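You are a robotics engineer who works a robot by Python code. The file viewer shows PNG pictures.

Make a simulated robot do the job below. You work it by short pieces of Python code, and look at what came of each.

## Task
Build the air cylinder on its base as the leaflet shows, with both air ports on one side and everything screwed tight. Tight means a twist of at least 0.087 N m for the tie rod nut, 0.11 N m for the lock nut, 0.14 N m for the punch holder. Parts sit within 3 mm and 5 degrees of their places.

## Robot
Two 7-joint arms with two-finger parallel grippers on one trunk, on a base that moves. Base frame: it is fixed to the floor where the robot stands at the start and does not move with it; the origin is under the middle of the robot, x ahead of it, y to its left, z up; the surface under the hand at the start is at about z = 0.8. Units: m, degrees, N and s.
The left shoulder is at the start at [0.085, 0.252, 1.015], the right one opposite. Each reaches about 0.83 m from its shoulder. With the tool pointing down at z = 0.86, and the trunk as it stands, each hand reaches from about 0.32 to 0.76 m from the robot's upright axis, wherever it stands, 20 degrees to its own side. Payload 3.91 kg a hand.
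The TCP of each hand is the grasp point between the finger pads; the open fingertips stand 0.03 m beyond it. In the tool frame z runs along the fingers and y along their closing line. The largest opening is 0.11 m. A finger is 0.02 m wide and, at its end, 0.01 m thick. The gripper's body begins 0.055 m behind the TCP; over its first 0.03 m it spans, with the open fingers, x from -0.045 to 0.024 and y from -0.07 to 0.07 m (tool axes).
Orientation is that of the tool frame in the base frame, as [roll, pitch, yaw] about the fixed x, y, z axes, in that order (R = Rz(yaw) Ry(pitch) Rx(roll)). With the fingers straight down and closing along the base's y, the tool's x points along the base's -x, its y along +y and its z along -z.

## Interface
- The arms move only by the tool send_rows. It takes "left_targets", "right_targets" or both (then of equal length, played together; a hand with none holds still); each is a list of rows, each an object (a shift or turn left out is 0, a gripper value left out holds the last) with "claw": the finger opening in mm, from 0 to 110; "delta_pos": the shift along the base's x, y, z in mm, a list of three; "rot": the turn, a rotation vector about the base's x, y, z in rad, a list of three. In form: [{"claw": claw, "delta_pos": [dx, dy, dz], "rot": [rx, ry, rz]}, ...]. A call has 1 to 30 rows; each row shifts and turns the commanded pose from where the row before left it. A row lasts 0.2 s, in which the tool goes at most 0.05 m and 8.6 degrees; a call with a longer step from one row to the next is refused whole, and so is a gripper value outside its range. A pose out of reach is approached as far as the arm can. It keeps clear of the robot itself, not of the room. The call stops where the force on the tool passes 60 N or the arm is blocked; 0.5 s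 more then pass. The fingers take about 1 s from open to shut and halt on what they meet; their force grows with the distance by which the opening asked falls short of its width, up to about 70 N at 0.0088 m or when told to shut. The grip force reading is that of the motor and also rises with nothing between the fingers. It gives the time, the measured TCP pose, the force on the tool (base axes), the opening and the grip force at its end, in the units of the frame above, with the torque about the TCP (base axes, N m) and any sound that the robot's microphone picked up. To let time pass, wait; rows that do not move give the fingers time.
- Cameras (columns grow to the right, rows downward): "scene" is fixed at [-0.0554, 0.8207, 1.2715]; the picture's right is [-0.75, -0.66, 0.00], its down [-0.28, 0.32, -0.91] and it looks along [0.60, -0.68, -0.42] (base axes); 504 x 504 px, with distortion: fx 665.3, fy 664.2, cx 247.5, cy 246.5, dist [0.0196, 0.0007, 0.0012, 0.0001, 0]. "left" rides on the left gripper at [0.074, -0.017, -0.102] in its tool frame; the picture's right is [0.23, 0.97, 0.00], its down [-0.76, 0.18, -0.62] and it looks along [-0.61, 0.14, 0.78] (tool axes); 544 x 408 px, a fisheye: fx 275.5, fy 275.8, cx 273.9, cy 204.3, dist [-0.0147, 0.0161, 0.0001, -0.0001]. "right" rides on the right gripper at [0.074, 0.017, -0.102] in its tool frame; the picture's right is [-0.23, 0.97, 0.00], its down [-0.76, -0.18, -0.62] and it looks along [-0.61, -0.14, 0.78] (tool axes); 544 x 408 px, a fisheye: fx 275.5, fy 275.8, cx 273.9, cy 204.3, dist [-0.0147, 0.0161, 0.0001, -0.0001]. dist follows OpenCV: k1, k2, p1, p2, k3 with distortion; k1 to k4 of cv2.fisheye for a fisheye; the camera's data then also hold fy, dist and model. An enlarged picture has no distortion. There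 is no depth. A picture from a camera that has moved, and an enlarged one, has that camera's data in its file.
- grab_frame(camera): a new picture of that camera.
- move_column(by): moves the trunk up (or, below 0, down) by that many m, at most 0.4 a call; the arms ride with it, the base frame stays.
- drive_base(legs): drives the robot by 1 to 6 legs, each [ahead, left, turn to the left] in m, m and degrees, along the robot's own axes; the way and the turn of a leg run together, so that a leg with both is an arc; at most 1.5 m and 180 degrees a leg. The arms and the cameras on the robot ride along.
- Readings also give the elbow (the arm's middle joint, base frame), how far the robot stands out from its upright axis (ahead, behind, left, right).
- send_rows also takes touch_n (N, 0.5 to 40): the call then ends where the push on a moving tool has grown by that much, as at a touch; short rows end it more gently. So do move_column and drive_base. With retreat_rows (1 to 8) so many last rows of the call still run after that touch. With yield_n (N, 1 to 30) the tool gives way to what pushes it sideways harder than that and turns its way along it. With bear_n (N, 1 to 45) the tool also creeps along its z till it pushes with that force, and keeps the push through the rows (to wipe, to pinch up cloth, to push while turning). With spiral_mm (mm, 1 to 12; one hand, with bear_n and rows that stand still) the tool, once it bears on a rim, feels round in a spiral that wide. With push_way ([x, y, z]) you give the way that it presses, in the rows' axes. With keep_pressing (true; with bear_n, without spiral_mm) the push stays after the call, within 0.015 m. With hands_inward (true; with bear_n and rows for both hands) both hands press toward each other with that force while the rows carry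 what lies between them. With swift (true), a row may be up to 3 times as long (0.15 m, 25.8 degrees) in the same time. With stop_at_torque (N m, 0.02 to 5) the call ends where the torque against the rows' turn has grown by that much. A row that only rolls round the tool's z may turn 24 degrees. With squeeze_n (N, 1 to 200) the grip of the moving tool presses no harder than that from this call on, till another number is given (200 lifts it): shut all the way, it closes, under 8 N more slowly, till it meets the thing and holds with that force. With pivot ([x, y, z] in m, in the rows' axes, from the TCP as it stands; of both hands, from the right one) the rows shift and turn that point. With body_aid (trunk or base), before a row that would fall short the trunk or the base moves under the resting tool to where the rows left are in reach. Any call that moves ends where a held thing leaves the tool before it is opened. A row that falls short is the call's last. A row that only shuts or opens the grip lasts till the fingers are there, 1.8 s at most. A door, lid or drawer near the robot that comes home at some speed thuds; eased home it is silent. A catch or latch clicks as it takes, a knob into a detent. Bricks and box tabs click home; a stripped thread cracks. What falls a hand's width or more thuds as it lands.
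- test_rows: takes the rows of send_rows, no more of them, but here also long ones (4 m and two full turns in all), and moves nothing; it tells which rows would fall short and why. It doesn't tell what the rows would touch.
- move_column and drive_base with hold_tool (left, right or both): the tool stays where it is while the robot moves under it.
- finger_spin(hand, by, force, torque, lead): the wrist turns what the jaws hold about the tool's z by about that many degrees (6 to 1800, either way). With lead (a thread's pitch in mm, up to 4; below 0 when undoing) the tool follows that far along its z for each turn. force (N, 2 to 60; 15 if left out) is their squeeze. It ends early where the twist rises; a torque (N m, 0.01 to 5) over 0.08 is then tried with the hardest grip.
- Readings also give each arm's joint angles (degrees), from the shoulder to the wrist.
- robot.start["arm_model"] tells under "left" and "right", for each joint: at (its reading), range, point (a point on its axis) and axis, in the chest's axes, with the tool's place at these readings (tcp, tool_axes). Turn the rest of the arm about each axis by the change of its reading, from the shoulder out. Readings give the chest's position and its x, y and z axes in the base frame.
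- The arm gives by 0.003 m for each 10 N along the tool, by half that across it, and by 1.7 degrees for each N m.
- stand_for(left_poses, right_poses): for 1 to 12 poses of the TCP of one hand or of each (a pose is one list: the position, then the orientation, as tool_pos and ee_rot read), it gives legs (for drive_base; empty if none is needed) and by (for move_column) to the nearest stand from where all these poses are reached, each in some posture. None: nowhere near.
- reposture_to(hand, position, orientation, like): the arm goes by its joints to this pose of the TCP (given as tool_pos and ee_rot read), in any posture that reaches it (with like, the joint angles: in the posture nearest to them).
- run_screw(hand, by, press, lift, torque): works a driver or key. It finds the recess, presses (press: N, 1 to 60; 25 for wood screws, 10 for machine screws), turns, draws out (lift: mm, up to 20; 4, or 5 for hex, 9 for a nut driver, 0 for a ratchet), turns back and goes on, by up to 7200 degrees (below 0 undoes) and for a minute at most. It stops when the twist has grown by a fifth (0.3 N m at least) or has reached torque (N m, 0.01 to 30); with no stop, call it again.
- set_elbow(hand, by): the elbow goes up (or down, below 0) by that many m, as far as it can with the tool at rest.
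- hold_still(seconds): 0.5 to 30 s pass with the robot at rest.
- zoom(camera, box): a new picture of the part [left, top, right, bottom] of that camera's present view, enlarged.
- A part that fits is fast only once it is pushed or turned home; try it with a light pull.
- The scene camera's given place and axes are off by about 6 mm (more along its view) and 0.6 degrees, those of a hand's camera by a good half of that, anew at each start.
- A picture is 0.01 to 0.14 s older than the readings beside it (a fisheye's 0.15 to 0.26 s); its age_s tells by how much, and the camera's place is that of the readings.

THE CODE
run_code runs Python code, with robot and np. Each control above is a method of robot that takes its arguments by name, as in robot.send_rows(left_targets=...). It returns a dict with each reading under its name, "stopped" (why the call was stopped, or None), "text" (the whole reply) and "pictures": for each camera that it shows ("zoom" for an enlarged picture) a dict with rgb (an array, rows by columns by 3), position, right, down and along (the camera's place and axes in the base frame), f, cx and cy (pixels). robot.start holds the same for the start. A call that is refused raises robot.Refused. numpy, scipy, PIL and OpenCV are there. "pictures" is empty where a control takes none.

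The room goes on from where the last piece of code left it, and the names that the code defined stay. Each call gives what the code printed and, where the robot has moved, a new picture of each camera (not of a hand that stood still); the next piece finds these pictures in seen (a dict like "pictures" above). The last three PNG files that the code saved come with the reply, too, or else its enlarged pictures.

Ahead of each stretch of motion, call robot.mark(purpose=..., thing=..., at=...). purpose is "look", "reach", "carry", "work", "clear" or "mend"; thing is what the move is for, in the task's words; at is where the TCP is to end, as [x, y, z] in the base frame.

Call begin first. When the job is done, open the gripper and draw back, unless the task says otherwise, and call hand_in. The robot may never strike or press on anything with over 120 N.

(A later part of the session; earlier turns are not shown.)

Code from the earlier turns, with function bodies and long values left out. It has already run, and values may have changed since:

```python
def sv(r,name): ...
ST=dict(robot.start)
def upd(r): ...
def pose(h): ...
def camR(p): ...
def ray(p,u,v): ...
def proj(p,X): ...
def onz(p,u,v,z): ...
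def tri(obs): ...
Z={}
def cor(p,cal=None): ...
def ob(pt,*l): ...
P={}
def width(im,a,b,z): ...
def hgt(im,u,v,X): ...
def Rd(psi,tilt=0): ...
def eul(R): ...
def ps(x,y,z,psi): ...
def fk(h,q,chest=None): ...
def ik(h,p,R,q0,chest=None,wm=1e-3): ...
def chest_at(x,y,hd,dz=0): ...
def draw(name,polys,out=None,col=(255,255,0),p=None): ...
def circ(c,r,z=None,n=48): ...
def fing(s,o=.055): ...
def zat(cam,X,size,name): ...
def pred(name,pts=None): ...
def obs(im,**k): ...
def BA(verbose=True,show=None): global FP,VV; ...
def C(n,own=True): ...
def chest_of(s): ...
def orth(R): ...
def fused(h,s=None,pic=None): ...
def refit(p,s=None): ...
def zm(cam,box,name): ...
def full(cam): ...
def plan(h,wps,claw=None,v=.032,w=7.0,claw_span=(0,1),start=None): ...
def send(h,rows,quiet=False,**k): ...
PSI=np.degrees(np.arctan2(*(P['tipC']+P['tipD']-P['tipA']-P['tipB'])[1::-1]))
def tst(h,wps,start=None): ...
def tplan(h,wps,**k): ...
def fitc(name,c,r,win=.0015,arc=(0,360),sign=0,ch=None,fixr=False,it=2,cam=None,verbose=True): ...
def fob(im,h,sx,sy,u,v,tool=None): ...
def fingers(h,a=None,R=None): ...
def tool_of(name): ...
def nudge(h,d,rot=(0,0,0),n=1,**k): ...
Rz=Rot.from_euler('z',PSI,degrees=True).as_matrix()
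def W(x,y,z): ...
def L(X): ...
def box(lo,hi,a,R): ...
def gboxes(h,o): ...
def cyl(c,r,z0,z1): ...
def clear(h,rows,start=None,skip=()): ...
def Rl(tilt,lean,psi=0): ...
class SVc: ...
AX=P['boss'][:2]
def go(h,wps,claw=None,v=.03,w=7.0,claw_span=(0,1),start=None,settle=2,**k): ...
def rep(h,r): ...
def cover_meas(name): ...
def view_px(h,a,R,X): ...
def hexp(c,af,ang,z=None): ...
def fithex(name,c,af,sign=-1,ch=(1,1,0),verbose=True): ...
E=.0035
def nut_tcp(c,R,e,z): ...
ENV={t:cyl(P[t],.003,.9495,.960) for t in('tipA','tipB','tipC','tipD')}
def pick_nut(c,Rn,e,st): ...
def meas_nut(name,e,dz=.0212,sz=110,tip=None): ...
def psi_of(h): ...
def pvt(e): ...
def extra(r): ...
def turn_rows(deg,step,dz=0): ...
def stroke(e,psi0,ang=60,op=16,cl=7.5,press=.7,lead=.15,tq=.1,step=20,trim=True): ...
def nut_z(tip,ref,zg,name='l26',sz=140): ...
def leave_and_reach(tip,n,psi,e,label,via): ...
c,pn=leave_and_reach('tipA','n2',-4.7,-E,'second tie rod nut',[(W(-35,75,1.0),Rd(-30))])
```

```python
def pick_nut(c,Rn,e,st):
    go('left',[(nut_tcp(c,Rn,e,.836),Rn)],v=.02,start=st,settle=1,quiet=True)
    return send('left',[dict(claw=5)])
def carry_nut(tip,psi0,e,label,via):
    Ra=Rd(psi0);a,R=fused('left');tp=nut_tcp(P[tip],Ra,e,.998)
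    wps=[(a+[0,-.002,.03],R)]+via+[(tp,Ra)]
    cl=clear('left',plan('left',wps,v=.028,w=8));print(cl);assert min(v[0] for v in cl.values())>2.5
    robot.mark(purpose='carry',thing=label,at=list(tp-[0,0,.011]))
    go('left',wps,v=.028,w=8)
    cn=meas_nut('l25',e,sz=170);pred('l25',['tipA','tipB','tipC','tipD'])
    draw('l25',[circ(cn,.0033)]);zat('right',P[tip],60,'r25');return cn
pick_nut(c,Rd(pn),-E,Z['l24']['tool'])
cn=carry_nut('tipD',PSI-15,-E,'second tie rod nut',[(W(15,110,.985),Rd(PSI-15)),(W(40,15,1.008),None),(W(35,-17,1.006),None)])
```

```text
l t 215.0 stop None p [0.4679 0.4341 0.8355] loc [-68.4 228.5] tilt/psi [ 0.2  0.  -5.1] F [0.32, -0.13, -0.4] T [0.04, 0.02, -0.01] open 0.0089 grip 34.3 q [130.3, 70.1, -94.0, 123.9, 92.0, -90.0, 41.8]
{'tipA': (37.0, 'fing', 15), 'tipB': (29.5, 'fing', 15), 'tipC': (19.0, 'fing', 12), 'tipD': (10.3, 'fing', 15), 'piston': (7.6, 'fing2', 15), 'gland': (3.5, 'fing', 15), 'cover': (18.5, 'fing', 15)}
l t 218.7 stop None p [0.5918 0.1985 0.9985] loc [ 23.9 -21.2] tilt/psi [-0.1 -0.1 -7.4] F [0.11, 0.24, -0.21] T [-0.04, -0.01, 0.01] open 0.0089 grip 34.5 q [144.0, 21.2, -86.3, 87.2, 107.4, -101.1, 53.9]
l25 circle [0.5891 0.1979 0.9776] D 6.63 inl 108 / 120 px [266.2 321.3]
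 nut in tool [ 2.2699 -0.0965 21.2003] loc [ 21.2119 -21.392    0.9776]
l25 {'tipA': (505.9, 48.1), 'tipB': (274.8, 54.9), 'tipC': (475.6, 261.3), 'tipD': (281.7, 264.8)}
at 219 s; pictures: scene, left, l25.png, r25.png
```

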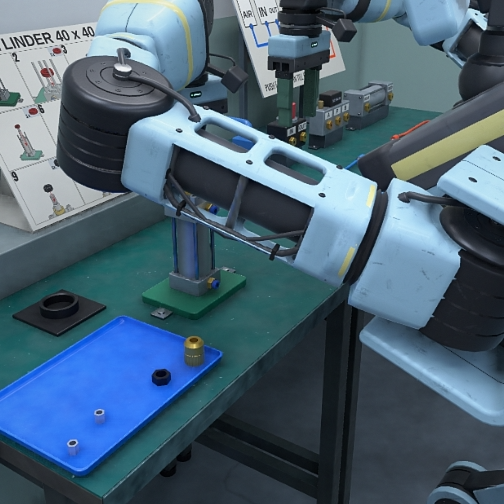

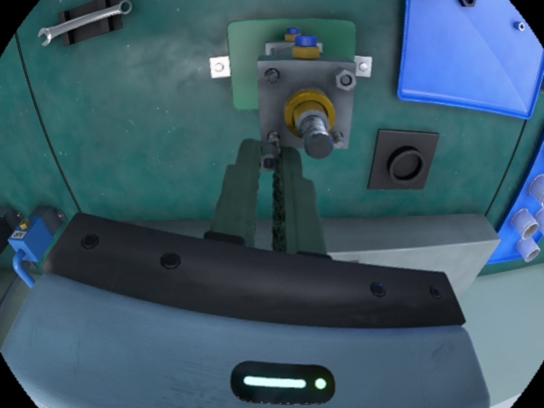

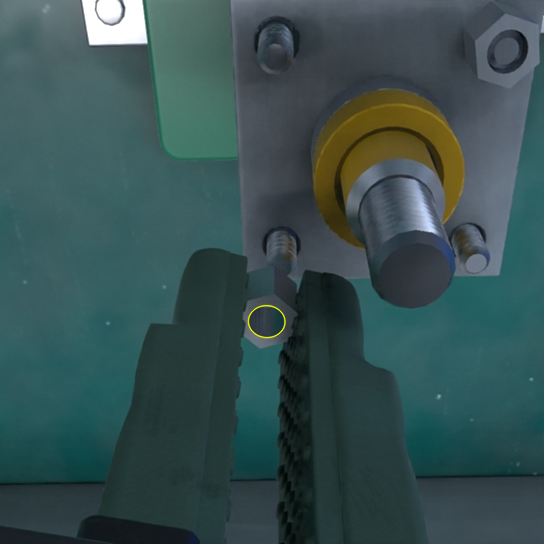

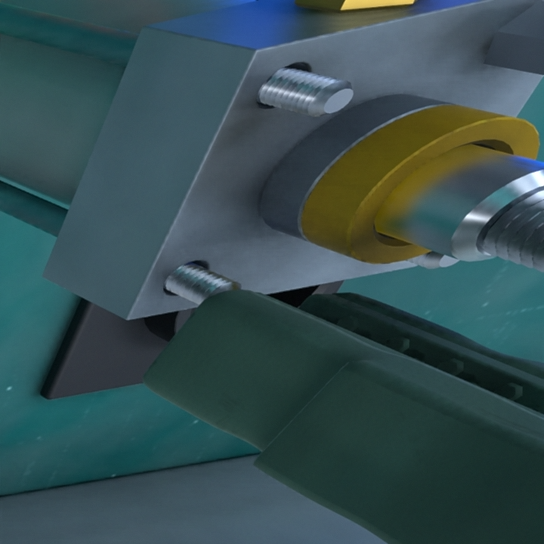

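```python
def seat_nut(tip,cn,e,refs):
    off=np.mean([onz(C('l25'),*uv,P[t][2])-P[t] for t,uv in refs.items()],0);d=P[tip]+off-cn;print('move',1000*Rz.T@d)
    rows=[dict(delta_pos=[d[0]*1000,d[1]*1000,-1.5])]+[dict(delta_pos=[0,0,-1.2])]*14
    r=send('left',rows,touch_n=5)
    cn=meas_nut('l25',e,sz=170);pred('l25',['tipA','tipB','tipC','tipD']);draw('l25',[circ(cn,.0033)]);return cn
eD=-.0023
cn=seat_nut('tipD',cn,eD,dict(tipA=(507,50),tipB=(276,57.5),tipC=(476.5,263)))
```

```text
move [ -1.9599   2.986  -17.5996]
l t 221.9 stop stopped in row 13 (left hand): the force on the tool changed by as much as was asked; the commanded pose now lies on the row's line, as far along as the tool got p [0.5895 0.2003 0.9857] loc [ 21.9 -19.1] tilt/psi [-0.2 -0.  -7.4] F [0.8, 0.4, 0.1] T [0.01, -0.01, 0.01] open 0.0089 grip 34.4 q [142.7, 22.2, -86.5, 89.1, 106.5, -100.1, 54.6]
   >> stopped in row 13 (left hand): the force on the tool changed by as much as was asked; the commanded pose now lies on the row's line, as far along as the tool got
l25 circle [0.5873 0.1999 0.9647] D 6.6 inl 97 / 120 px [269.6 314.7]
 nut in tool [ 2.2848 -0.1377 21.2004] loc [ 19.6552 -19.2396   0.9647]
l25 {'tipA': (513.0, 72.3), 'tipB': (263.4, 79.4), 'tipC': (480.3, 294.5), 'tipD': (273.3, 298.0)}
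at 222 s; pictures: scene, left, l25.png
```

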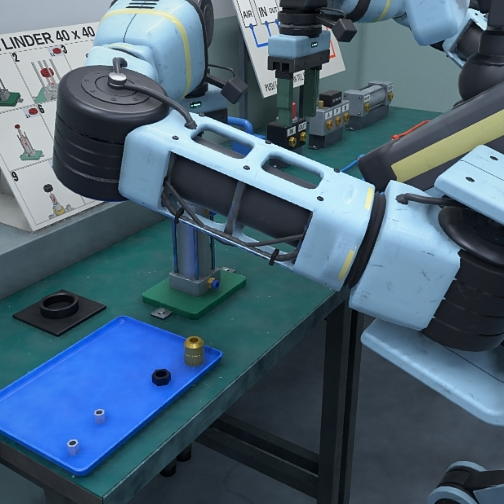

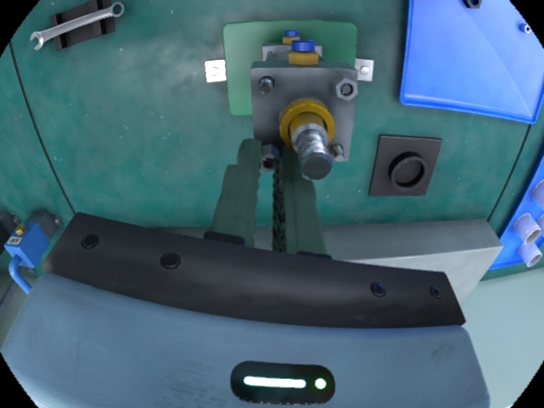

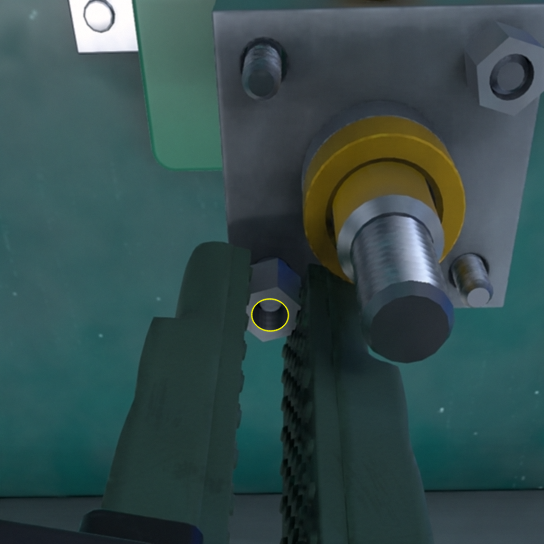

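```python
def stroke(c0,e,psi0,zt,ang=60,op=16,cl=7.,press=.5,tq=.1,step=20,log=True):
    a,R=fused('left');F=np.array(ST['left_contact_force']);err=(np.r_[c0[:2],zt]-(a+R@[-e,0,0]))*1000
    c=np.clip(F[:2]*.05+.25*err[:2],-.5,.5);dz=np.clip(.5*err[2],-.8,.8)
    back=(psi0-psi_of('left')+180)%360-180
    if abs(back-ang)<1.0: back=ang
    rows=turn_rows(back,23);n=len(rows)
    rows=[dict(r,delta_pos=[float(c[0]/n),float(c[1]/n),float((press+dz)/n)]) for r in rows]
    r1=send('left',[dict(claw=op)]+rows+[{},dict(claw=cl)],pivot=pvt(e),quiet=True)
    o1=ST['left_opening'];F1=ST['left_contact_force']
    assert not r1['stopped'],r1['stopped']
    r=send('left',turn_rows(-ang,step,-press),pivot=pvt(e),stop_at_torque=tq,quiet=True)
    a,R=fused('left')
    if log: print(r['time'],round(psi_of('left'),1),L(a+R@[-e,0,0]).round(4),'F',F1,r['left_contact_force'],'Tz',r['left_ft_torque'][2],'op',o1,r['left_opening'],extra(r1) or '',extra(r) or '')
    return r
def tighten(e,goal,claw,psi_min,step=3,nmax=10):
    send('left',[dict(claw=claw)],quiet=True);T=[]
    for i in range(nmax):
        if ((psi_of('left')-psi_min+180)%360-180)<step-4: print('end of stroke');return False
        r=send('left',turn_rows(-step,1.5)+[{}],pivot=pvt(e),quiet=True);T.append(r['left_ft_torque'][2])
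        print('  tight',round(psi_of('left'),1),r['left_ft_torque'],r['left_contact_force'],r['left_opening'],r['left_grip_force'],extra(r) or '')
        if T[-1]>goal+.05 or (len(T)>1 and T[-1]>=goal and T[-2]>goal-.06): return True
    return False
def run_nut(tip,e,psi0,label):
    robot.mark(purpose='work',thing=label,at=[*P[tip][:2],.983])
    send('left',turn_rows(-60,20,-1.0),pivot=pvt(e),stop_at_torque=.1)
    for i in range(32):
        r=stroke(P[tip],e,psi0,max(.9825,.9855-.00015*i))
        if r['stopped'] or r['left_ft_torque'][2]>.09: break
    else: return None
    return r
r=run_nut('tipD',eD,PSI-15,'second tie rod nut')
if r: print(tighten(eD,.19,4,PSI-75))
zat('left',P['tipD'],140,'l26');zat('right',P['tipD'],60,'r26');
```

```text
l t 222.8 stop None p [0.5881 0.1991 0.9859] loc [ 20.3 -20.1] tilt/psi [ -0.1  -0.2 -67.6] F [0.9, -2.3, 2.5] T [0.02, 0.02, 0.06] open 0.0089 grip 34.1 q [140.1, 22.0, -82.9, 89.4, 104.3, -102.4, -4.6]
225.8 -67.4 [ 19.2751 -15.9418   0.9843] F [0.3, -1.9, 0.4] [1.7, 0.6, 2.4] Tz 0.01 op 0.0094 0.0094  
228.8 -67.6 [ 18.3909 -17.3859   0.986 ] F [1.0, 1.1, -0.4] [1.0, 1.4, 2.1] Tz -0.04 op 0.0095 0.0095  
231.8 -67.6 [ 18.4369 -17.9345   0.9855] F [0.7, 0.8, 0.7] [0.8, 1.2, 3.4] Tz 0.03 op 0.0095 0.0095  
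234.9 -67.6 [ 18.9756 -18.9214   0.984 ] F [0.8, 1.2, -0.5] [1.0, 1.0, 3.2] Tz -0.01 op 0.0095 0.0095  
238.0 -67.3 [ 19.0822 -18.3106   0.9846] F [0.8, 1.5, -0.5] [1.6, 1.3, 0.3] Tz 0.01 op 0.0095 0.0095  
240.9 -67.7 [ 19.3097 -17.8417   0.9842] F [0.5, 3.0, 0.4] [0.6, 1.6, 0.8] Tz 0.04 op 0.0095 0.0095  
244.1 -67.5 [ 18.8487 -18.2288   0.9847] F [0.1, 1.9, -0.3] [1.5, 3.6, 2.1] Tz 0.0 op 0.0095 0.0095  
247.3 -67.5 [ 19.1276 -17.8205   0.9847] F [0.8, 2.6, 0.3] [2.1, 1.7, 0.5] Tz -0.03 op 0.0095 0.0095  
250.3 -67.3 [ 18.9703 -18.0969   0.9851] F [-0.8, 2.8, 0.4] [1.6, 2.1, 1.2] Tz 0.02 op 0.0095 0.0095  
253.5 -67.4 [ 18.7716 -18.1458   0.9838] F [0.1, 2.1, 0.0] [-0.7, 3.0, -0.5] Tz 0.03 op 0.0095 0.0095  
256.6 -67.4 [ 19.3305 -18.3194   0.9837] F [-0.2, 2.0, 0.4] [-0.9, 2.1, 2.8] Tz -0.01 op 0.0095 0.0095  
259.6 -67.5 [ 19.0722 -17.8943   0.9837] F [0.4, 1.3, 0.2] [1.7, 1.2, 0.4] Tz 0.02 op 0.0095 0.0095  
262.7 -67.4 [ 18.6835 -18.5019   0.9843] F [0.5, 1.0, -0.1] [0.9, 0.4, 0.4] Tz 0.0 op 0.0095 0.0095  
265.5 -67.3 [ 18.9108 -18.2152   0.9829] F [-0.6, 0.5, 0.3] [1.5, 1.1, 0.4] Tz -0.01 op 0.0095 0.0095  
268.5 -67.5 [ 18.7481 -17.7816   0.9828] F [-0.7, 1.2, 0.5] [1.7, 1.5, 0.0] Tz 0.02 op 0.0095 0.0095  
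271.8 -67.4 [ 18.8414 -17.6057   0.9824] F [0.8, 2.7, 0.5] [0.2, 3.4, 0.3] Tz -0.02 op 0.0095 0.0095  
274.9 -67.7 [ 19.282  -18.2631   0.9843] F [0.1, 2.0, 0.4] [0.4, 2.9, 2.4] Tz -0.02 op 0.0095 0.0095  
277.8 -67.1 [ 18.9024 -17.2906   0.9817] F [-0.3, 1.3, -0.4] [1.1, 4.5, 0.6] Tz 0.02 op 0.0095 0.0095  
281.2 -67.4 [ 19.3706 -18.623    0.9834] F [0.7, 1.5, -0.8] [2.8, 2.5, 0.6] Tz -0.01 op 0.0095 0.0095  
284.3 -67.7 [ 19.3335 -17.7031   0.9818] F [0.5, 0.1, 0.1] [1.9, 1.4, 0.8] Tz 0.03 op 0.0095 0.0095  
287.4 -67.5 [ 18.8083 -16.8768   0.9818] F [-0.6, 3.5, 1.1] [0.0, 6.7, 3.4] Tz 0.01 op 0.0095 0.0095  
291.6 -67.2 [ 19.5383 -17.1319   0.9827] F [0.6, 3.8, 0.2] [1.0, 4.4, 2.8] Tz 0.04 op 0.0095 0.0095  
294.9 -45.7 [ 19.0378 -19.1372   0.9831] F [0.0, 3.2, 0.2] [1.3, 0.7, 0.8] Tz -0.01 op 0.0095 0.0095  ['stopped in row 3 (left hand): the torque grew by the amount asked; the commanded pose is now the measured one']
  tight -48.9 [-0.02, 0.06, 0.04] [1.6, 1.8, 1.4] 0.0091 43.3 
  tight -51.8 [0.13, -0.05, 0.03] [1.5, 0.6, -0.6] 0.0091 43.1 
  tight -54.6 [0.07, -0.01, 0.11] [1.7, 1.1, -0.9] 0.0091 43.5 
  tight -57.7 [0.0, 0.03, 0.06] [3.6, 1.0, -0.2] 0.0091 42.8 
  tight -60.7 [0.01, 0.0, 0.09] [1.3, 1.2, 0.4] 0.0091 42.9 
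  tight -63.8 [0.02, -0.04, 0.11] [2.7, 1.6, 0.7] 0.0091 43.0 
  tight -66.7 [-0.07, -0.04, 0.05] [5.0, -0.3, 0.7] 0.0091 43.1 
  tight -69.7 [-0.03, -0.02, 0.08] [2.0, 2.1, 0.0] 0.0091 44.2 
end of stroke
False
at 301 s; pictures: scene, left, l26.png, r26.png
```

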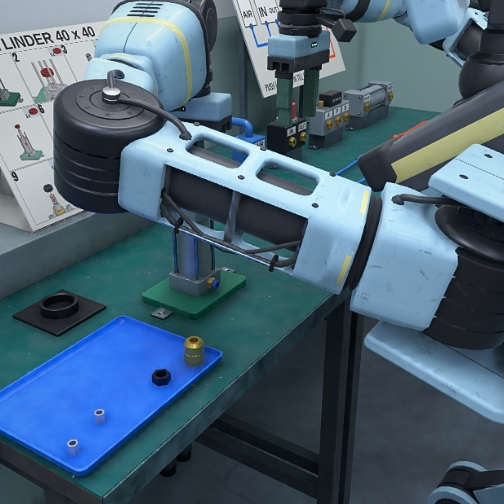

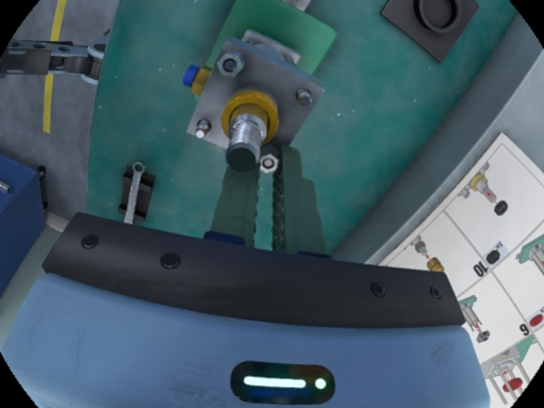

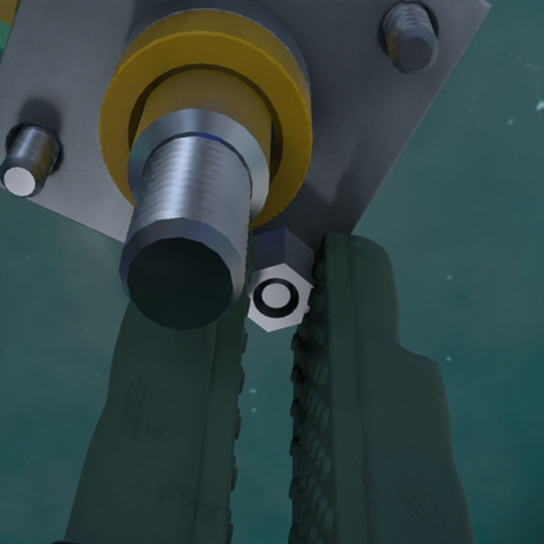

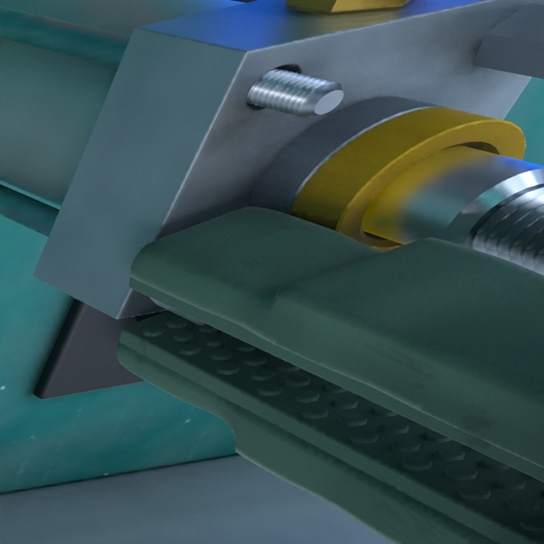

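```python
def regrip(e,back=60,op=16,cl=4):
    send('left',[dict(claw=op)]+turn_rows(back,23)+[{},dict(claw=cl)],pivot=pvt(e))
def tighten(e,goal,claw,psi_min,step=4,nmax=16):
    if claw is not None: send('left',[dict(claw=claw)],quiet=True)
    T=[]
    for i in range(nmax):
        if ((psi_of('left')-psi_min+180)%360-180)<step-4: print('end of stroke');return False
        r=send('left',turn_rows(-step,2.5)+[{}],pivot=pvt(e),quiet=True);T.append(r['left_ft_torque'][2])
        print('  tight',round(psi_of('left'),1),r['left_ft_torque'],r['left_contact_force'],r['left_opening'],r['left_grip_force'],extra(r) or '')
        if T[-1]>goal+.05 or (len(T)>1 and T[-1]>=goal and T[-2]>goal-.06): return True
    return False
regrip(eD)
print(tighten(eD,.19,None,PSI-75,step=5))
zat('left',P['tipD'],80,'l26');c,r_,uv=fitc('l26',P['tipD']+[0,0,.001],.0033,sign=1,ch=[1,1,0],win=.0016);fithex('l26',c,.01,sign=0);
```

```text
l t 303.8 stop None p [0.587  0.2008 0.9829] loc [ 19.5 -18.2] tilt/psi [ 0.2  0.2 -9.8] F [0.17, -0.23, 0.07] T [-0.01, 0.07, 0.0] open 0.0091 grip 41.0 q [143.5, 22.3, -88.0, 89.6, 107.3, -99.2, 52.2]
  tight -14.6 [-0.06, 0.03, 0.12] [-2.7, -1.7, 0.8] 0.0091 40.9 
  tight -19.5 [-0.05, -0.01, 0.13] [-1.1, 1.0, 0.7] 0.0091 41.4 
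  tight -24.4 [0.01, 0.01, 0.09] [2.2, 1.9, -0.7] 0.0091 41.8 
  tight -29.4 [-0.02, 0.03, 0.15] [-1.1, 3.9, 2.4] 0.0091 41.6 
  tight -34.5 [-0.04, 0.01, 0.2] [-1.5, 2.1, 0.3] 0.0092 42.4 
True
l26 circle [0.5869 0.2005 0.961 ] D 6.62 inl 104 / 120 px [278.7 289.3]
l26 hex [0.5869 0.2005 0.961 ] flat normal 0.0 score 5.8
at 308 s; pictures: scene, left, l26.png
```

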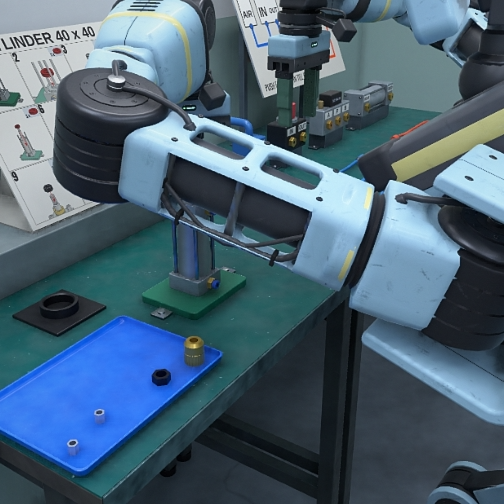

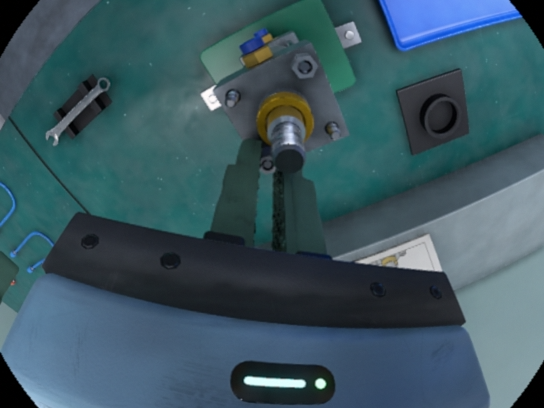

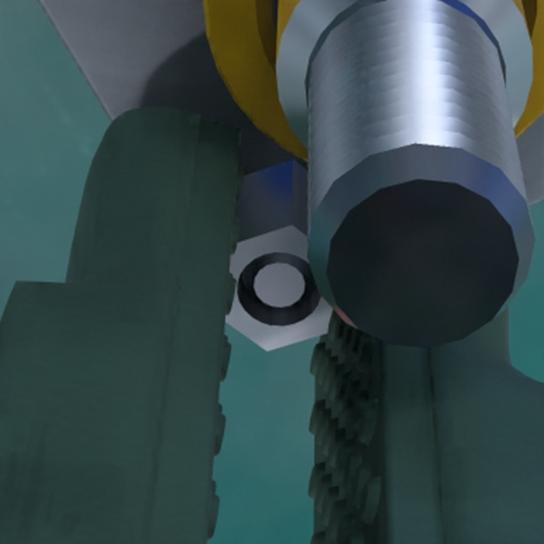

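```python
c,pn=leave_and_reach('tipD','n4',45.8,-E,'third tie rod nut',[(W(42,-12,1.012),Rd(-28)),(W(42,60,1.005),Rd(-12)),(W(-30,210,.95),Rd(25))]);print(pn)
zat('scene',[*AX,.965],84,'s24');
```

```text
{'tipB': (18.4, 'fing', 0), 'tipC': (17.2, 'fing', 0), 'tipD': (2.6, 'fing', 0), 'piston': (10.8, 'fing2', 1), 'gland': (7.0, 'fing', 1), 'cover': (6.3, 'fing', 0)}
l t 312.9 stop None p [0.4212 0.538  0.8585] loc [-101.2  337.6] tilt/psi [ 0.1 -0.1 46.1] F [0.24, -0.03, -0.47] T [0.0, 0.0, 0.0] open 0.0239 grip 0.0 q [137.7, 87.7, -96.9, 122.1, 93.4, -94.7, 73.7]
l24 circle [0.4199 0.5343 0.8148] D 6.66 inl 120 / 120 px [259.8 280.8]
l24 hex [0.4199 0.5343 0.8148] flat normal 15.3 score 13.9
45.31820218002211
at 313 s; pictures: scene, left, l24.png, s24.png
```

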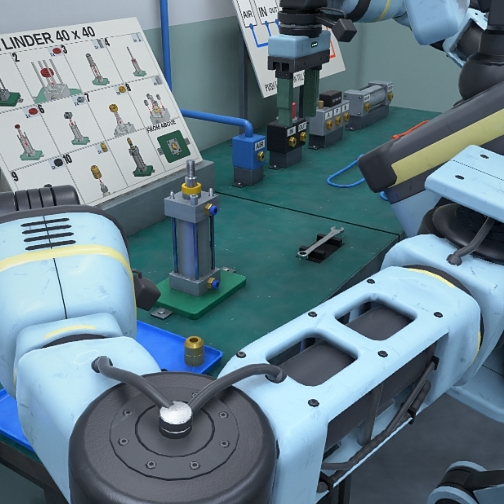

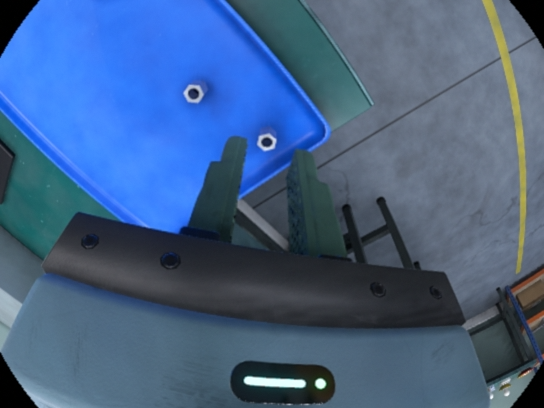

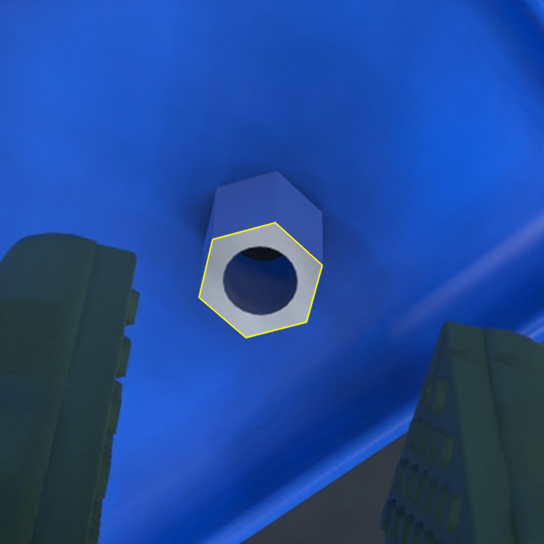

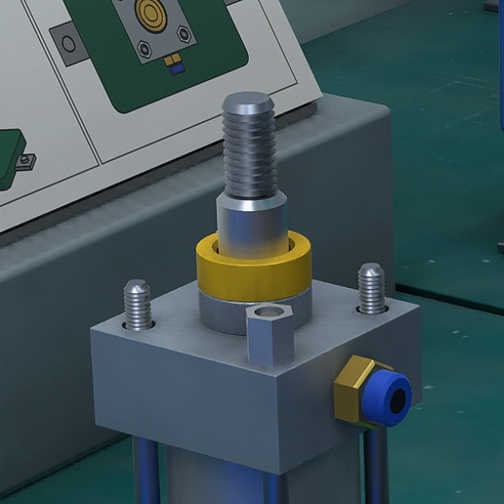

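```python
st24=Z['l24']['tool']
zat('left',P['n4'],200,'l27');Rn=Rd(pn);tp=nut_tcp(c,Rn,-E,.836)
def foot(tp,Rn,o,z): return [np.c_[(np.array([[-.01,s*o/2,0],[.01,s*o/2,0],[.01,s*(o/2+.011),0],[-.01,s*(o/2+.011),0],[-.01,s*o/2,0]])@Rn.T+tp)[:,:2],np.full(5,z)] for s in(1,-1)]
draw('l27',foot(tp,Rn,.017,.8063));draw('l2_tray',foot(tp,Rn,.017,.8063)+foot(tp,Rn,.017,.8123),out='l27b')
```

```text
at 313 s; pictures: l27.png, l27b.png
```

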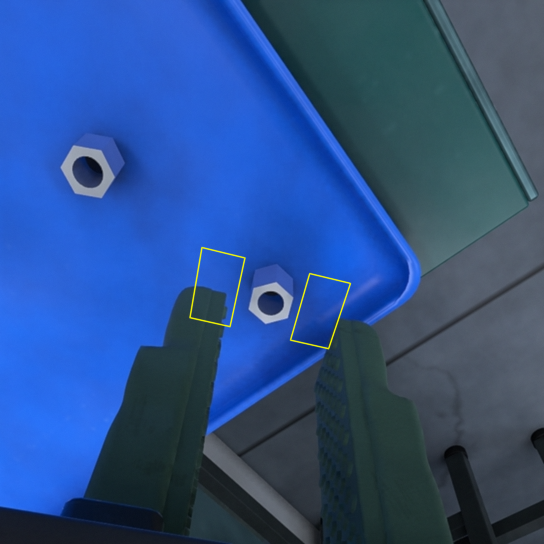

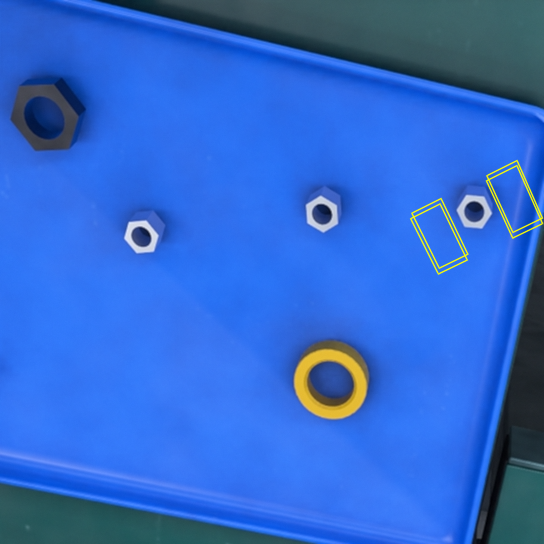

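```python
Rn=Rd(pn+60);tp=nut_tcp(c,Rn,E,.836)
draw('l2_tray',foot(tp,Rn,.02,.8063)+foot(tp,Rn,.02,.8123),out='l27b')
robot.mark(purpose='reach',thing='third tie rod nut',at=list(tp))
go('left',[(tp+[0,0,.014],Rn),(tp,Rn)],claw=20,claw_span=(0,.5),v=.015,w=8.3,start=st24,settle=2)
zat('left',P['n4'],110,'l24');c,r_,uv=fitc('l24',P['n4'],.0033,sign=1,ch=[1,1,0],win=.002);a,R=Z['l24']['tool'];print(1000*R.T@(c-a))
```

```text
l t 315.7 stop None p [0.4209 0.5317 0.8367] loc [-102.3  331.4] tilt/psi [  0.2  -0.2 105.3] F [-0.23, -0.02, -0.09] T [0.01, -0.03, 0.01] open 0.0203 grip 0.0 q [131.1, 87.3, -94.2, 122.9, 91.4, -91.8, 134.0]
l24 circle [0.4187 0.5354 0.8148] D 6.63 inl 120 / 120 px [275.7 282.7]
[-4.1237  0.6879 21.7526]
at 316 s; pictures: scene, left, l27b.png, l24.png
```

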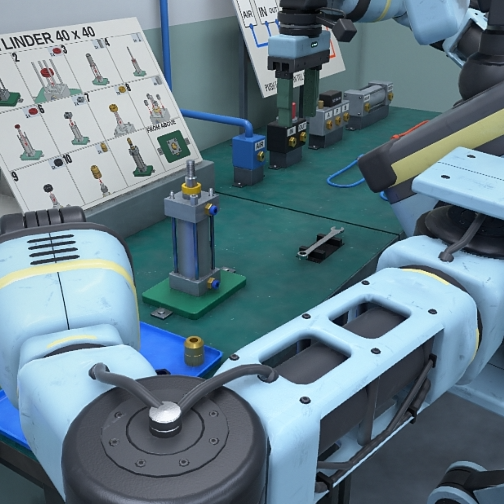

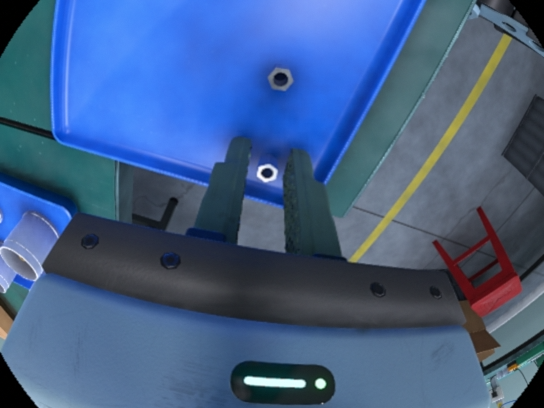

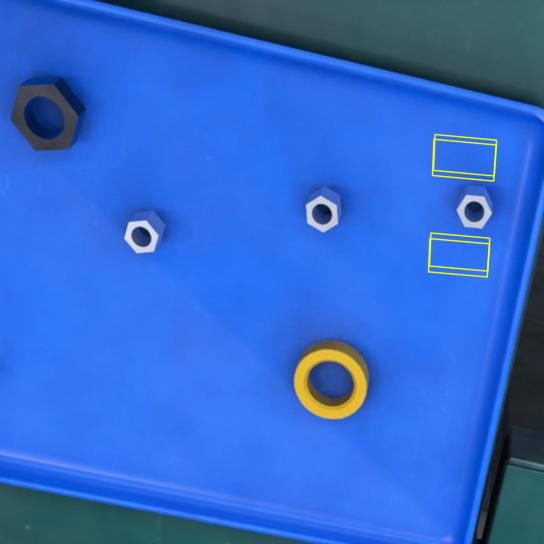

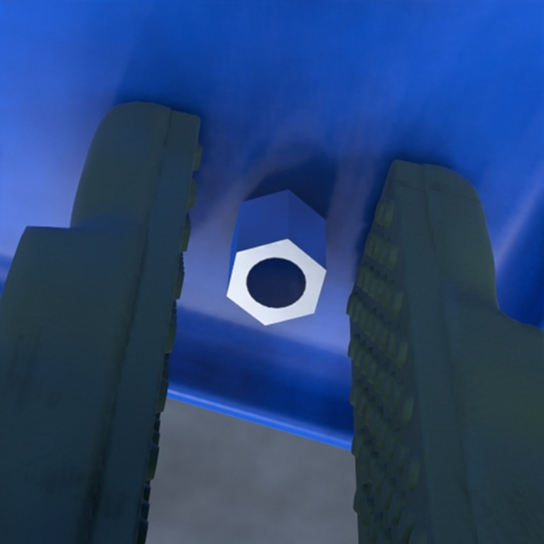

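```python
send('left',[dict(claw=5)]);eB=.0041
cn=carry_nut('tipB',PSI+75,eB,'third tie rod nut',[(W(-65,130,.985),Rd(PSI+78)),(W(-45,10,1.008),Rd(PSI+75)),(W(-36,-22,1.006),None)])
```

```text
l t 316.3 stop None p [0.4208 0.5315 0.8367] loc [-102.5  331.2] tilt/psi [  0.2  -0.2 105.2] F [0.18, -0.02, -0.12] T [0.0, -0.01, -0.01] open 0.0093 grip 35.2 q [131.1, 87.3, -94.2, 123.0, 91.4, -91.8, 134.0]
{'tipA': (16.6, 'fing', 14), 'tipB': (10.3, 'fing', 17), 'tipD': (17.9, 'fing', 17), 'piston': (8.1, 'fing2', 17), 'gland': (4.0, 'fing', 17), 'cover': (18.5, 'fing', 17)}
l t 320.6 stop None p [0.5475 0.1916 0.9989] loc [-20.9 -22.3] tilt/psi [-0.   0.1 82.7] F [-0.23, 0.22, -0.29] T [0.0, 0.02, 0.01] open 0.0093 grip 34.6 q [144.2, 24.0, -84.6, 97.3, 109.5, -100.3, 151.8]
l25 circle [0.5485 0.1947 0.9774] D 6.62 inl 104 / 120 px [272.1 305.9]
 nut in tool [-3.7105 -0.1819 21.201 ] loc [-19.4453 -19.2998   0.9774]
l25 {'tipA': (279.6, 408.1), 'tipB': (272.3, 261.4), 'tipC': (114.5, 410.6), 'tipD': (83.7, 265.7)}
at 321 s; pictures: scene, left, l25.png, r25.png
```

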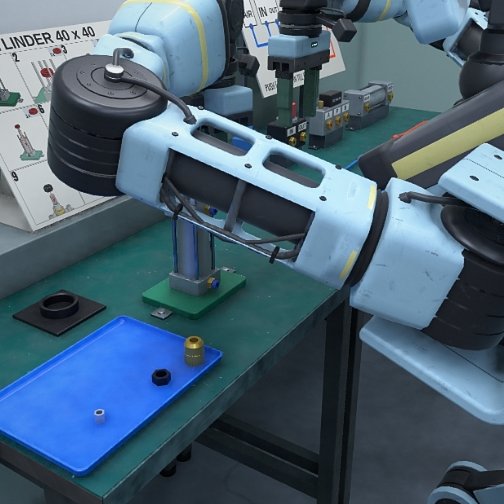

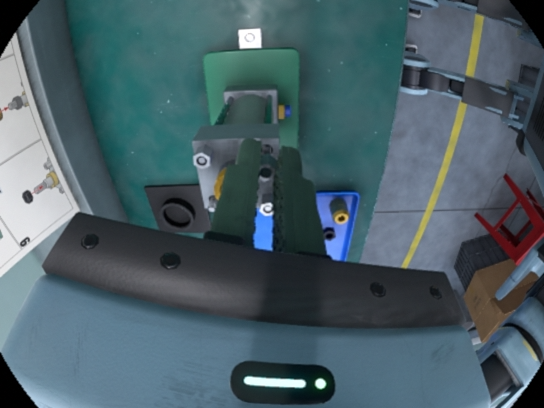

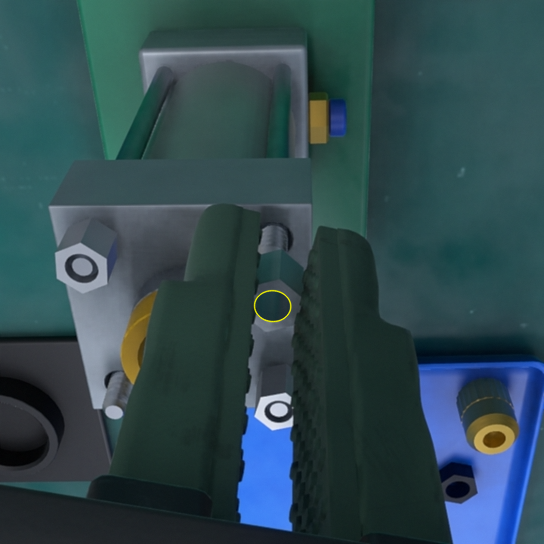

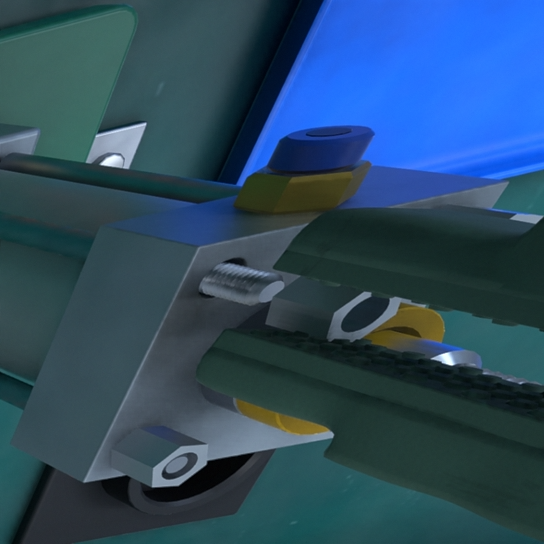

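```python
eB=.004
cn=seat_nut('tipB',cn+fused('left')[1]@[-.0003,0,0],eB,dict(tipA=(279,409.5),tipD=(82,267),tipC=(114,412)))
```

```text
move [  0.6459   0.6386 -17.4114]
l t 323.8 stop stopped in row 14 (left hand): the force on the tool changed by as much as was asked; the commanded pose now lies on the row's line, as far along as the tool got p [0.5479 0.1928 0.9863] loc [-20.4 -21.1] tilt/psi [-0.1  0.  82.7] F [1.1, -0.1, -0.6] T [0.0, 0.0, 0.03] open 0.0093 grip 34.7 q [143.0, 24.4, -85.1, 98.5, 108.3, -99.4, 152.1]
   >> stopped in row 14 (left hand): the force on the tool changed by as much as was asked; the commanded pose now lies on the row's line, as far along as the tool got
l25 circle [0.5488 0.196  0.9648] D 6.58 inl 107 / 120 px [272.5 305.2]
 nut in tool [-3.5627 -0.1426 21.2007] loc [-19.0678 -18.1301   0.9648]
l25 {'tipA': (280.2, 440.5), 'tipB': (272.6, 288.5), 'tipC': (104.9, 442.9), 'tipD': (70.4, 292.9)}
at 324 s; pictures: scene, left, l25.png
```

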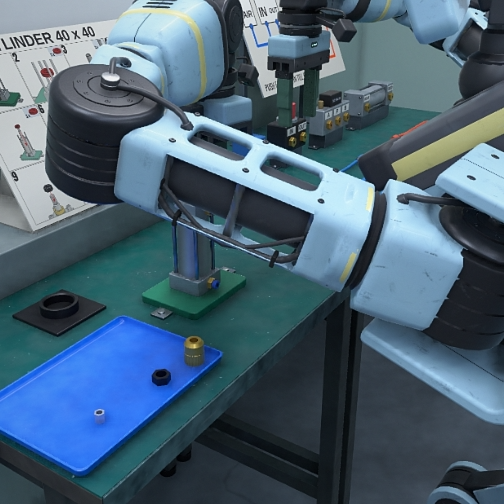

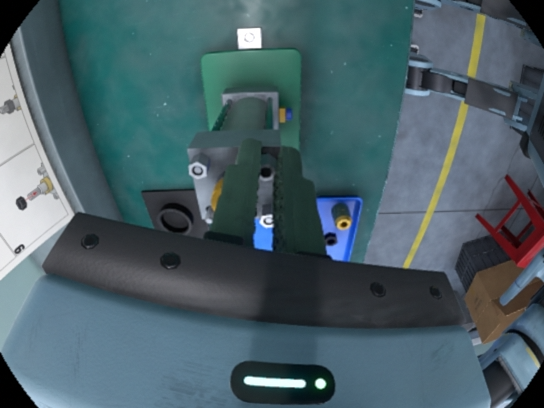

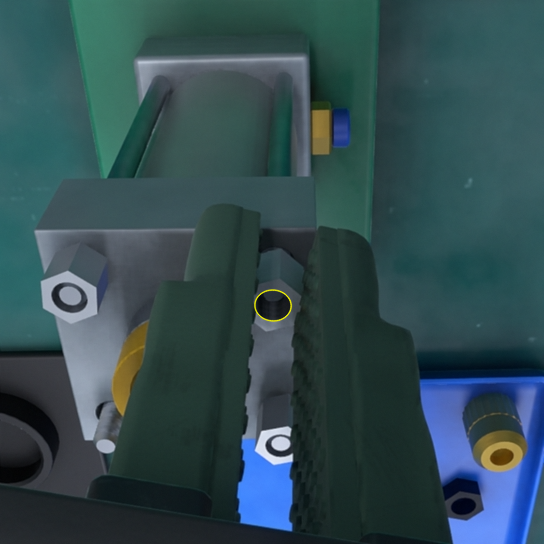

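```python
def run_nut(tip,e,psi0,label):
    robot.mark(purpose='work',thing=label,at=[*P[tip][:2],.983])
    r=send('left',turn_rows(-60,20,-1.0),pivot=pvt(e),stop_at_torque=.15)
    if r['stopped']: return False
    for i in range(23):
        r=stroke(P[tip],e,psi0,max(.9825,.9855-.00015*i),tq=.16,log=(i%4==0 or i>19))
        if r['stopped']: print('stopped at stroke',i,extra(r));return False
    regrip(e)
    return tighten(e,.19,None,psi0-60,step=5)
print(run_nut('tipB',.0038,PSI+75,'third tie rod nut'))
zat('left',P['tipB'],80,'l26');c,r_,uv=fitc('l26',P['tipB']+[0,0,.001],.0033,sign=1,ch=[1,1,0],win=.0016);fithex('l26',c,.01,sign=0);zat('right',P['tipB'],60,'r26');
```

```text
l t 324.8 stop None p [0.5448 0.1951 0.9854] loc [-23.1 -18.5] tilt/psi [-0.3  0.1 22.2] F [2.2, -2.5, 1.5] T [-0.01, -0.04, 0.0] open 0.0093 grip 34.4 q [141.3, 25.0, -82.9, 99.5, 107.3, -100.8, 92.4]
328.4 22.4 [-18.968  -17.6266   0.9855] F [-1.3, 0.2, 0.1] [0.8, -0.6, 1.0] Tz 0.04 op 0.0093 0.0093  
340.8 22.3 [-19.2843 -18.3115   0.9852] F [-2.9, 0.3, 0.7] [-2.4, 1.9, 0.9] Tz 0.05 op 0.0094 0.0094  
354.1 22.1 [-19.5912 -18.9934   0.9841] F [-0.8, 0.3, -0.6] [-2.1, 3.2, 2.4] Tz 0.06 op 0.0094 0.0094  
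366.5 22.3 [-19.4281 -17.9538   0.9835] F [-0.1, -0.6, 0.3] [-0.8, 2.7, 2.5] Tz 0.02 op 0.0094 0.0094  
379.0 22.0 [-20.1547 -18.5428   0.9848] F [2.7, -0.5, -0.1] [-1.4, 2.8, -0.2] Tz 0.05 op 0.0094 0.0094  
391.1 22.4 [-18.9592 -17.9879   0.9826] F [-2.3, 0.2, 0.3] [-2.1, 0.9, 0.9] Tz 0.04 op 0.0094 0.0094  
393.9 22.2 [-19.9415 -19.0222   0.9822] F [0.2, 0.1, 0.4] [-3.7, 0.6, 0.5] Tz 0.01 op 0.0094 0.0094  
397.4 22.2 [-19.2248 -19.1202   0.9826] F [-1.5, 1.0, -0.1] [-0.9, -0.1, 2.9] Tz 0.01 op 0.0094 0.0094  
l t 399.6 stop None p [0.549  0.1918 0.9815] loc [-19.4 -22.3] tilt/psi [-0.2  0.2 82.6] F [0.78, -0.05, 0.29] T [0.04, 0.04, 0.0] open 0.009 grip 46.7 q [143.4, 24.6, -86.3, 98.9, 108.6, -98.1, 152.0]
  tight 77.5 [0.02, 0.09, 0.06] [0.0, -1.0, -0.3] 0.009 46.2 
  tight 72.7 [-0.02, 0.07, 0.08] [1.4, -1.9, 0.0] 0.009 46.5 
  tight 67.8 [-0.1, 0.0, 0.06] [-0.4, -0.8, -0.5] 0.009 46.9 
  tight 62.8 [-0.03, 0.08, 0.1] [0.3, 0.8, -0.3] 0.009 46.7 
  tight 57.6 [-0.09, -0.01, 0.11] [-0.3, 1.6, 0.0] 0.009 45.8 
  tight 53.0 [-0.03, -0.02, 0.18] [-0.7, 0.1, 0.2] 0.009 46.7 
  tight 47.9 [0.03, 0.04, 0.18] [-0.8, 0.4, 0.3] 0.009 46.8 
  tight 43.0 [0.02, 0.05, 0.3] [0.0, 0.8, 2.9] 0.0091 46.9 
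True
l26 circle [0.5492 0.1957 0.961 ] D 6.66 inl 106 / 120 px [272.1 286.7]
l26 hex [0.5493 0.1957 0.961 ] flat normal 17.1 score 6.9
at 406 s; pictures: scene, left, l26.png, r26.png
```

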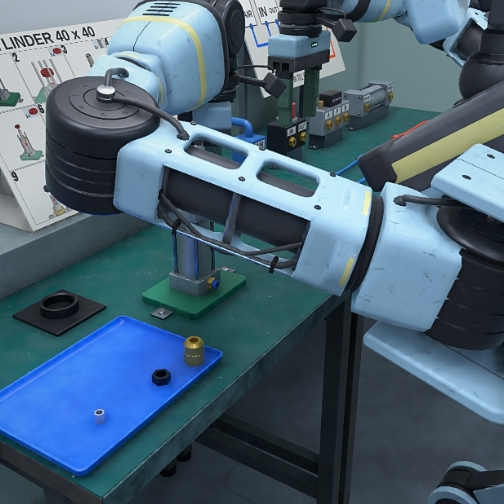

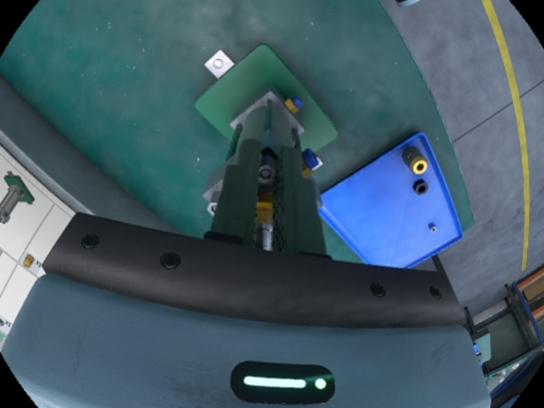

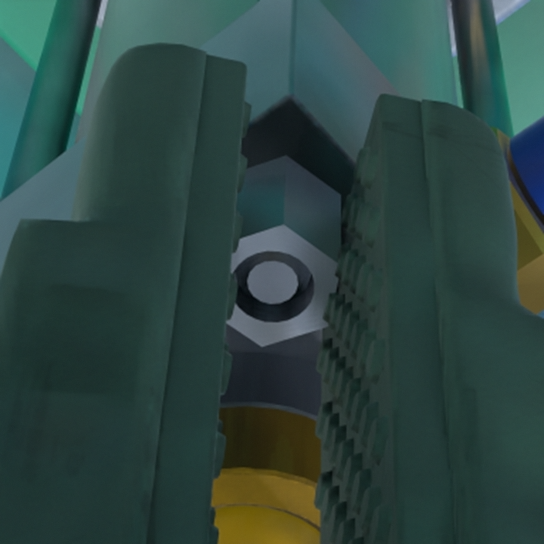

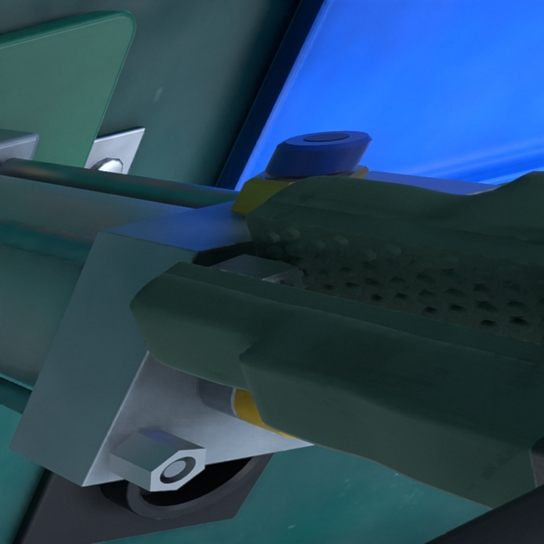

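```python
c,pn=leave_and_reach('tipB','n3',78.8,-E,'fourth tie rod nut',[(W(-44,-12,1.012),Rd(46)),(W(-58,60,1.0),Rd(55)),(W(-80,210,.95),Rd(72))]);print(pn)
```

```text
{'tipA': (13.6, 'fing', 0), 'tipB': (2.6, 'fing', 0), 'tipD': (19.2, 'fing', 0), 'piston': (11.6, 'fing2', 1), 'gland': (7.3, 'fing', 1), 'cover': (3.3, 'fing', 0)}
l t 410.1 stop None p [0.4383 0.4933 0.8612] loc [-90.1 291.1] tilt/psi [-0.4  0.2 79.1] F [-0.07, -0.05, -0.56] T [-0.01, 0.02, 0.01] open 0.024 grip 0.0 q [127.7, 81.3, -86.2, 124.2, 94.0, -94.7, 115.3]
l24 circle [0.4372 0.4878 0.8148] D 6.64 inl 120 / 120 px [268.2 277.4]
l24 hex [0.4372 0.4879 0.8148] flat normal 49.5 score 17.6
79.51998780788091
at 410 s; pictures: scene, left, l24.png
```

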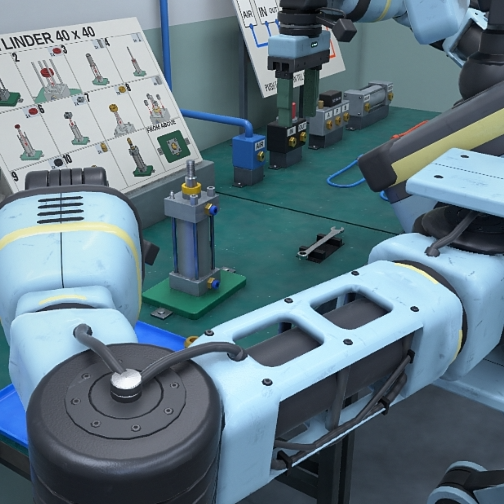

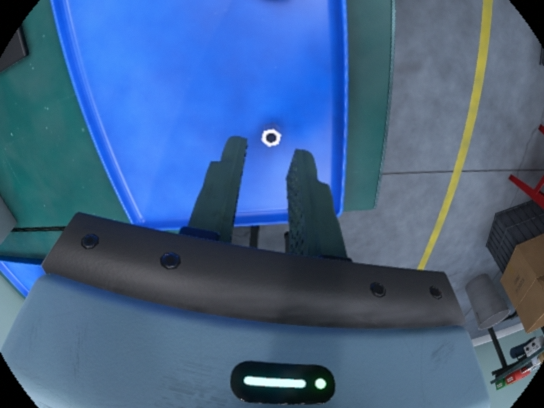

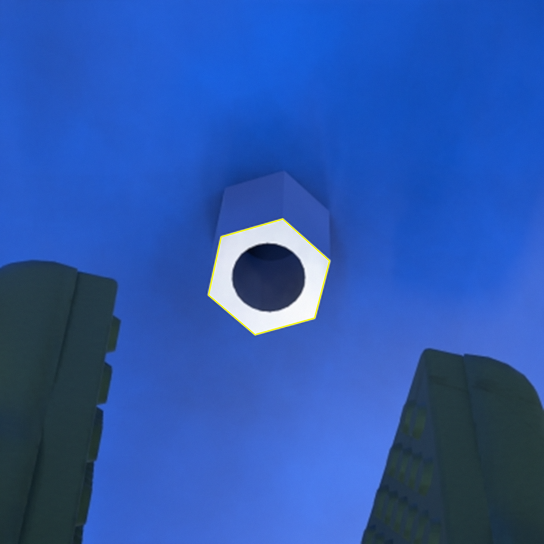

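```python
pick_nut(c,Rd(pn),-.004,Z['l24']['tool'])
cn=carry_nut('tipC',PSI+75,-E,'fourth tie rod nut',[(W(-5,120,.98),Rd(PSI+75)),(W(17,44,1.005),None)])
```

```text
l t 412.0 stop None p [0.4387 0.4912 0.836 ] loc [-89.9 288.9] tilt/psi [ 0.3  0.2 79.1] F [0.0, 0.21, 0.03] T [-0.02, 0.02, -0.01] open 0.0093 grip 35.3 q [128.2, 80.9, -91.7, 124.4, 91.7, -91.2, 115.7]
{'tipA': (18.1, 'fing', 14), 'tipB': (37.1, 'fing', 14), 'tipC': (10.3, 'fing', 14), 'tipD': (26.1, 'fing', 14), 'piston': (8.0, 'fing2', 14), 'gland': (4.0, 'fing', 14), 'cover': (18.5, 'fing', 14)}
l t 415.6 stop None p [0.5809 0.2418 0.9967] loc [18.7 23.1] tilt/psi [-0.1 -0.2 82.7] F [0.21, -0.05, -0.01] T [-0.04, -0.03, -0.01] open 0.0093 grip 34.5 q [142.6, 28.3, -84.8, 92.7, 106.3, -102.7, 142.8]
l25 circle [0.5805 0.2391 0.9756] D 6.62 inl 120 / 120 px [273.5 319.4]
 nut in tool [ 2.7576 -0.152  21.2034] loc [18.0126 20.5848  0.9756]
l25 {'tipA': (466.0, 268.7), 'tipB': (493.9, 55.3), 'tipC': (269.3, 272.2), 'tipD': (261.5, 61.9)}
at 416 s; pictures: scene, left, l25.png, r25.png
```

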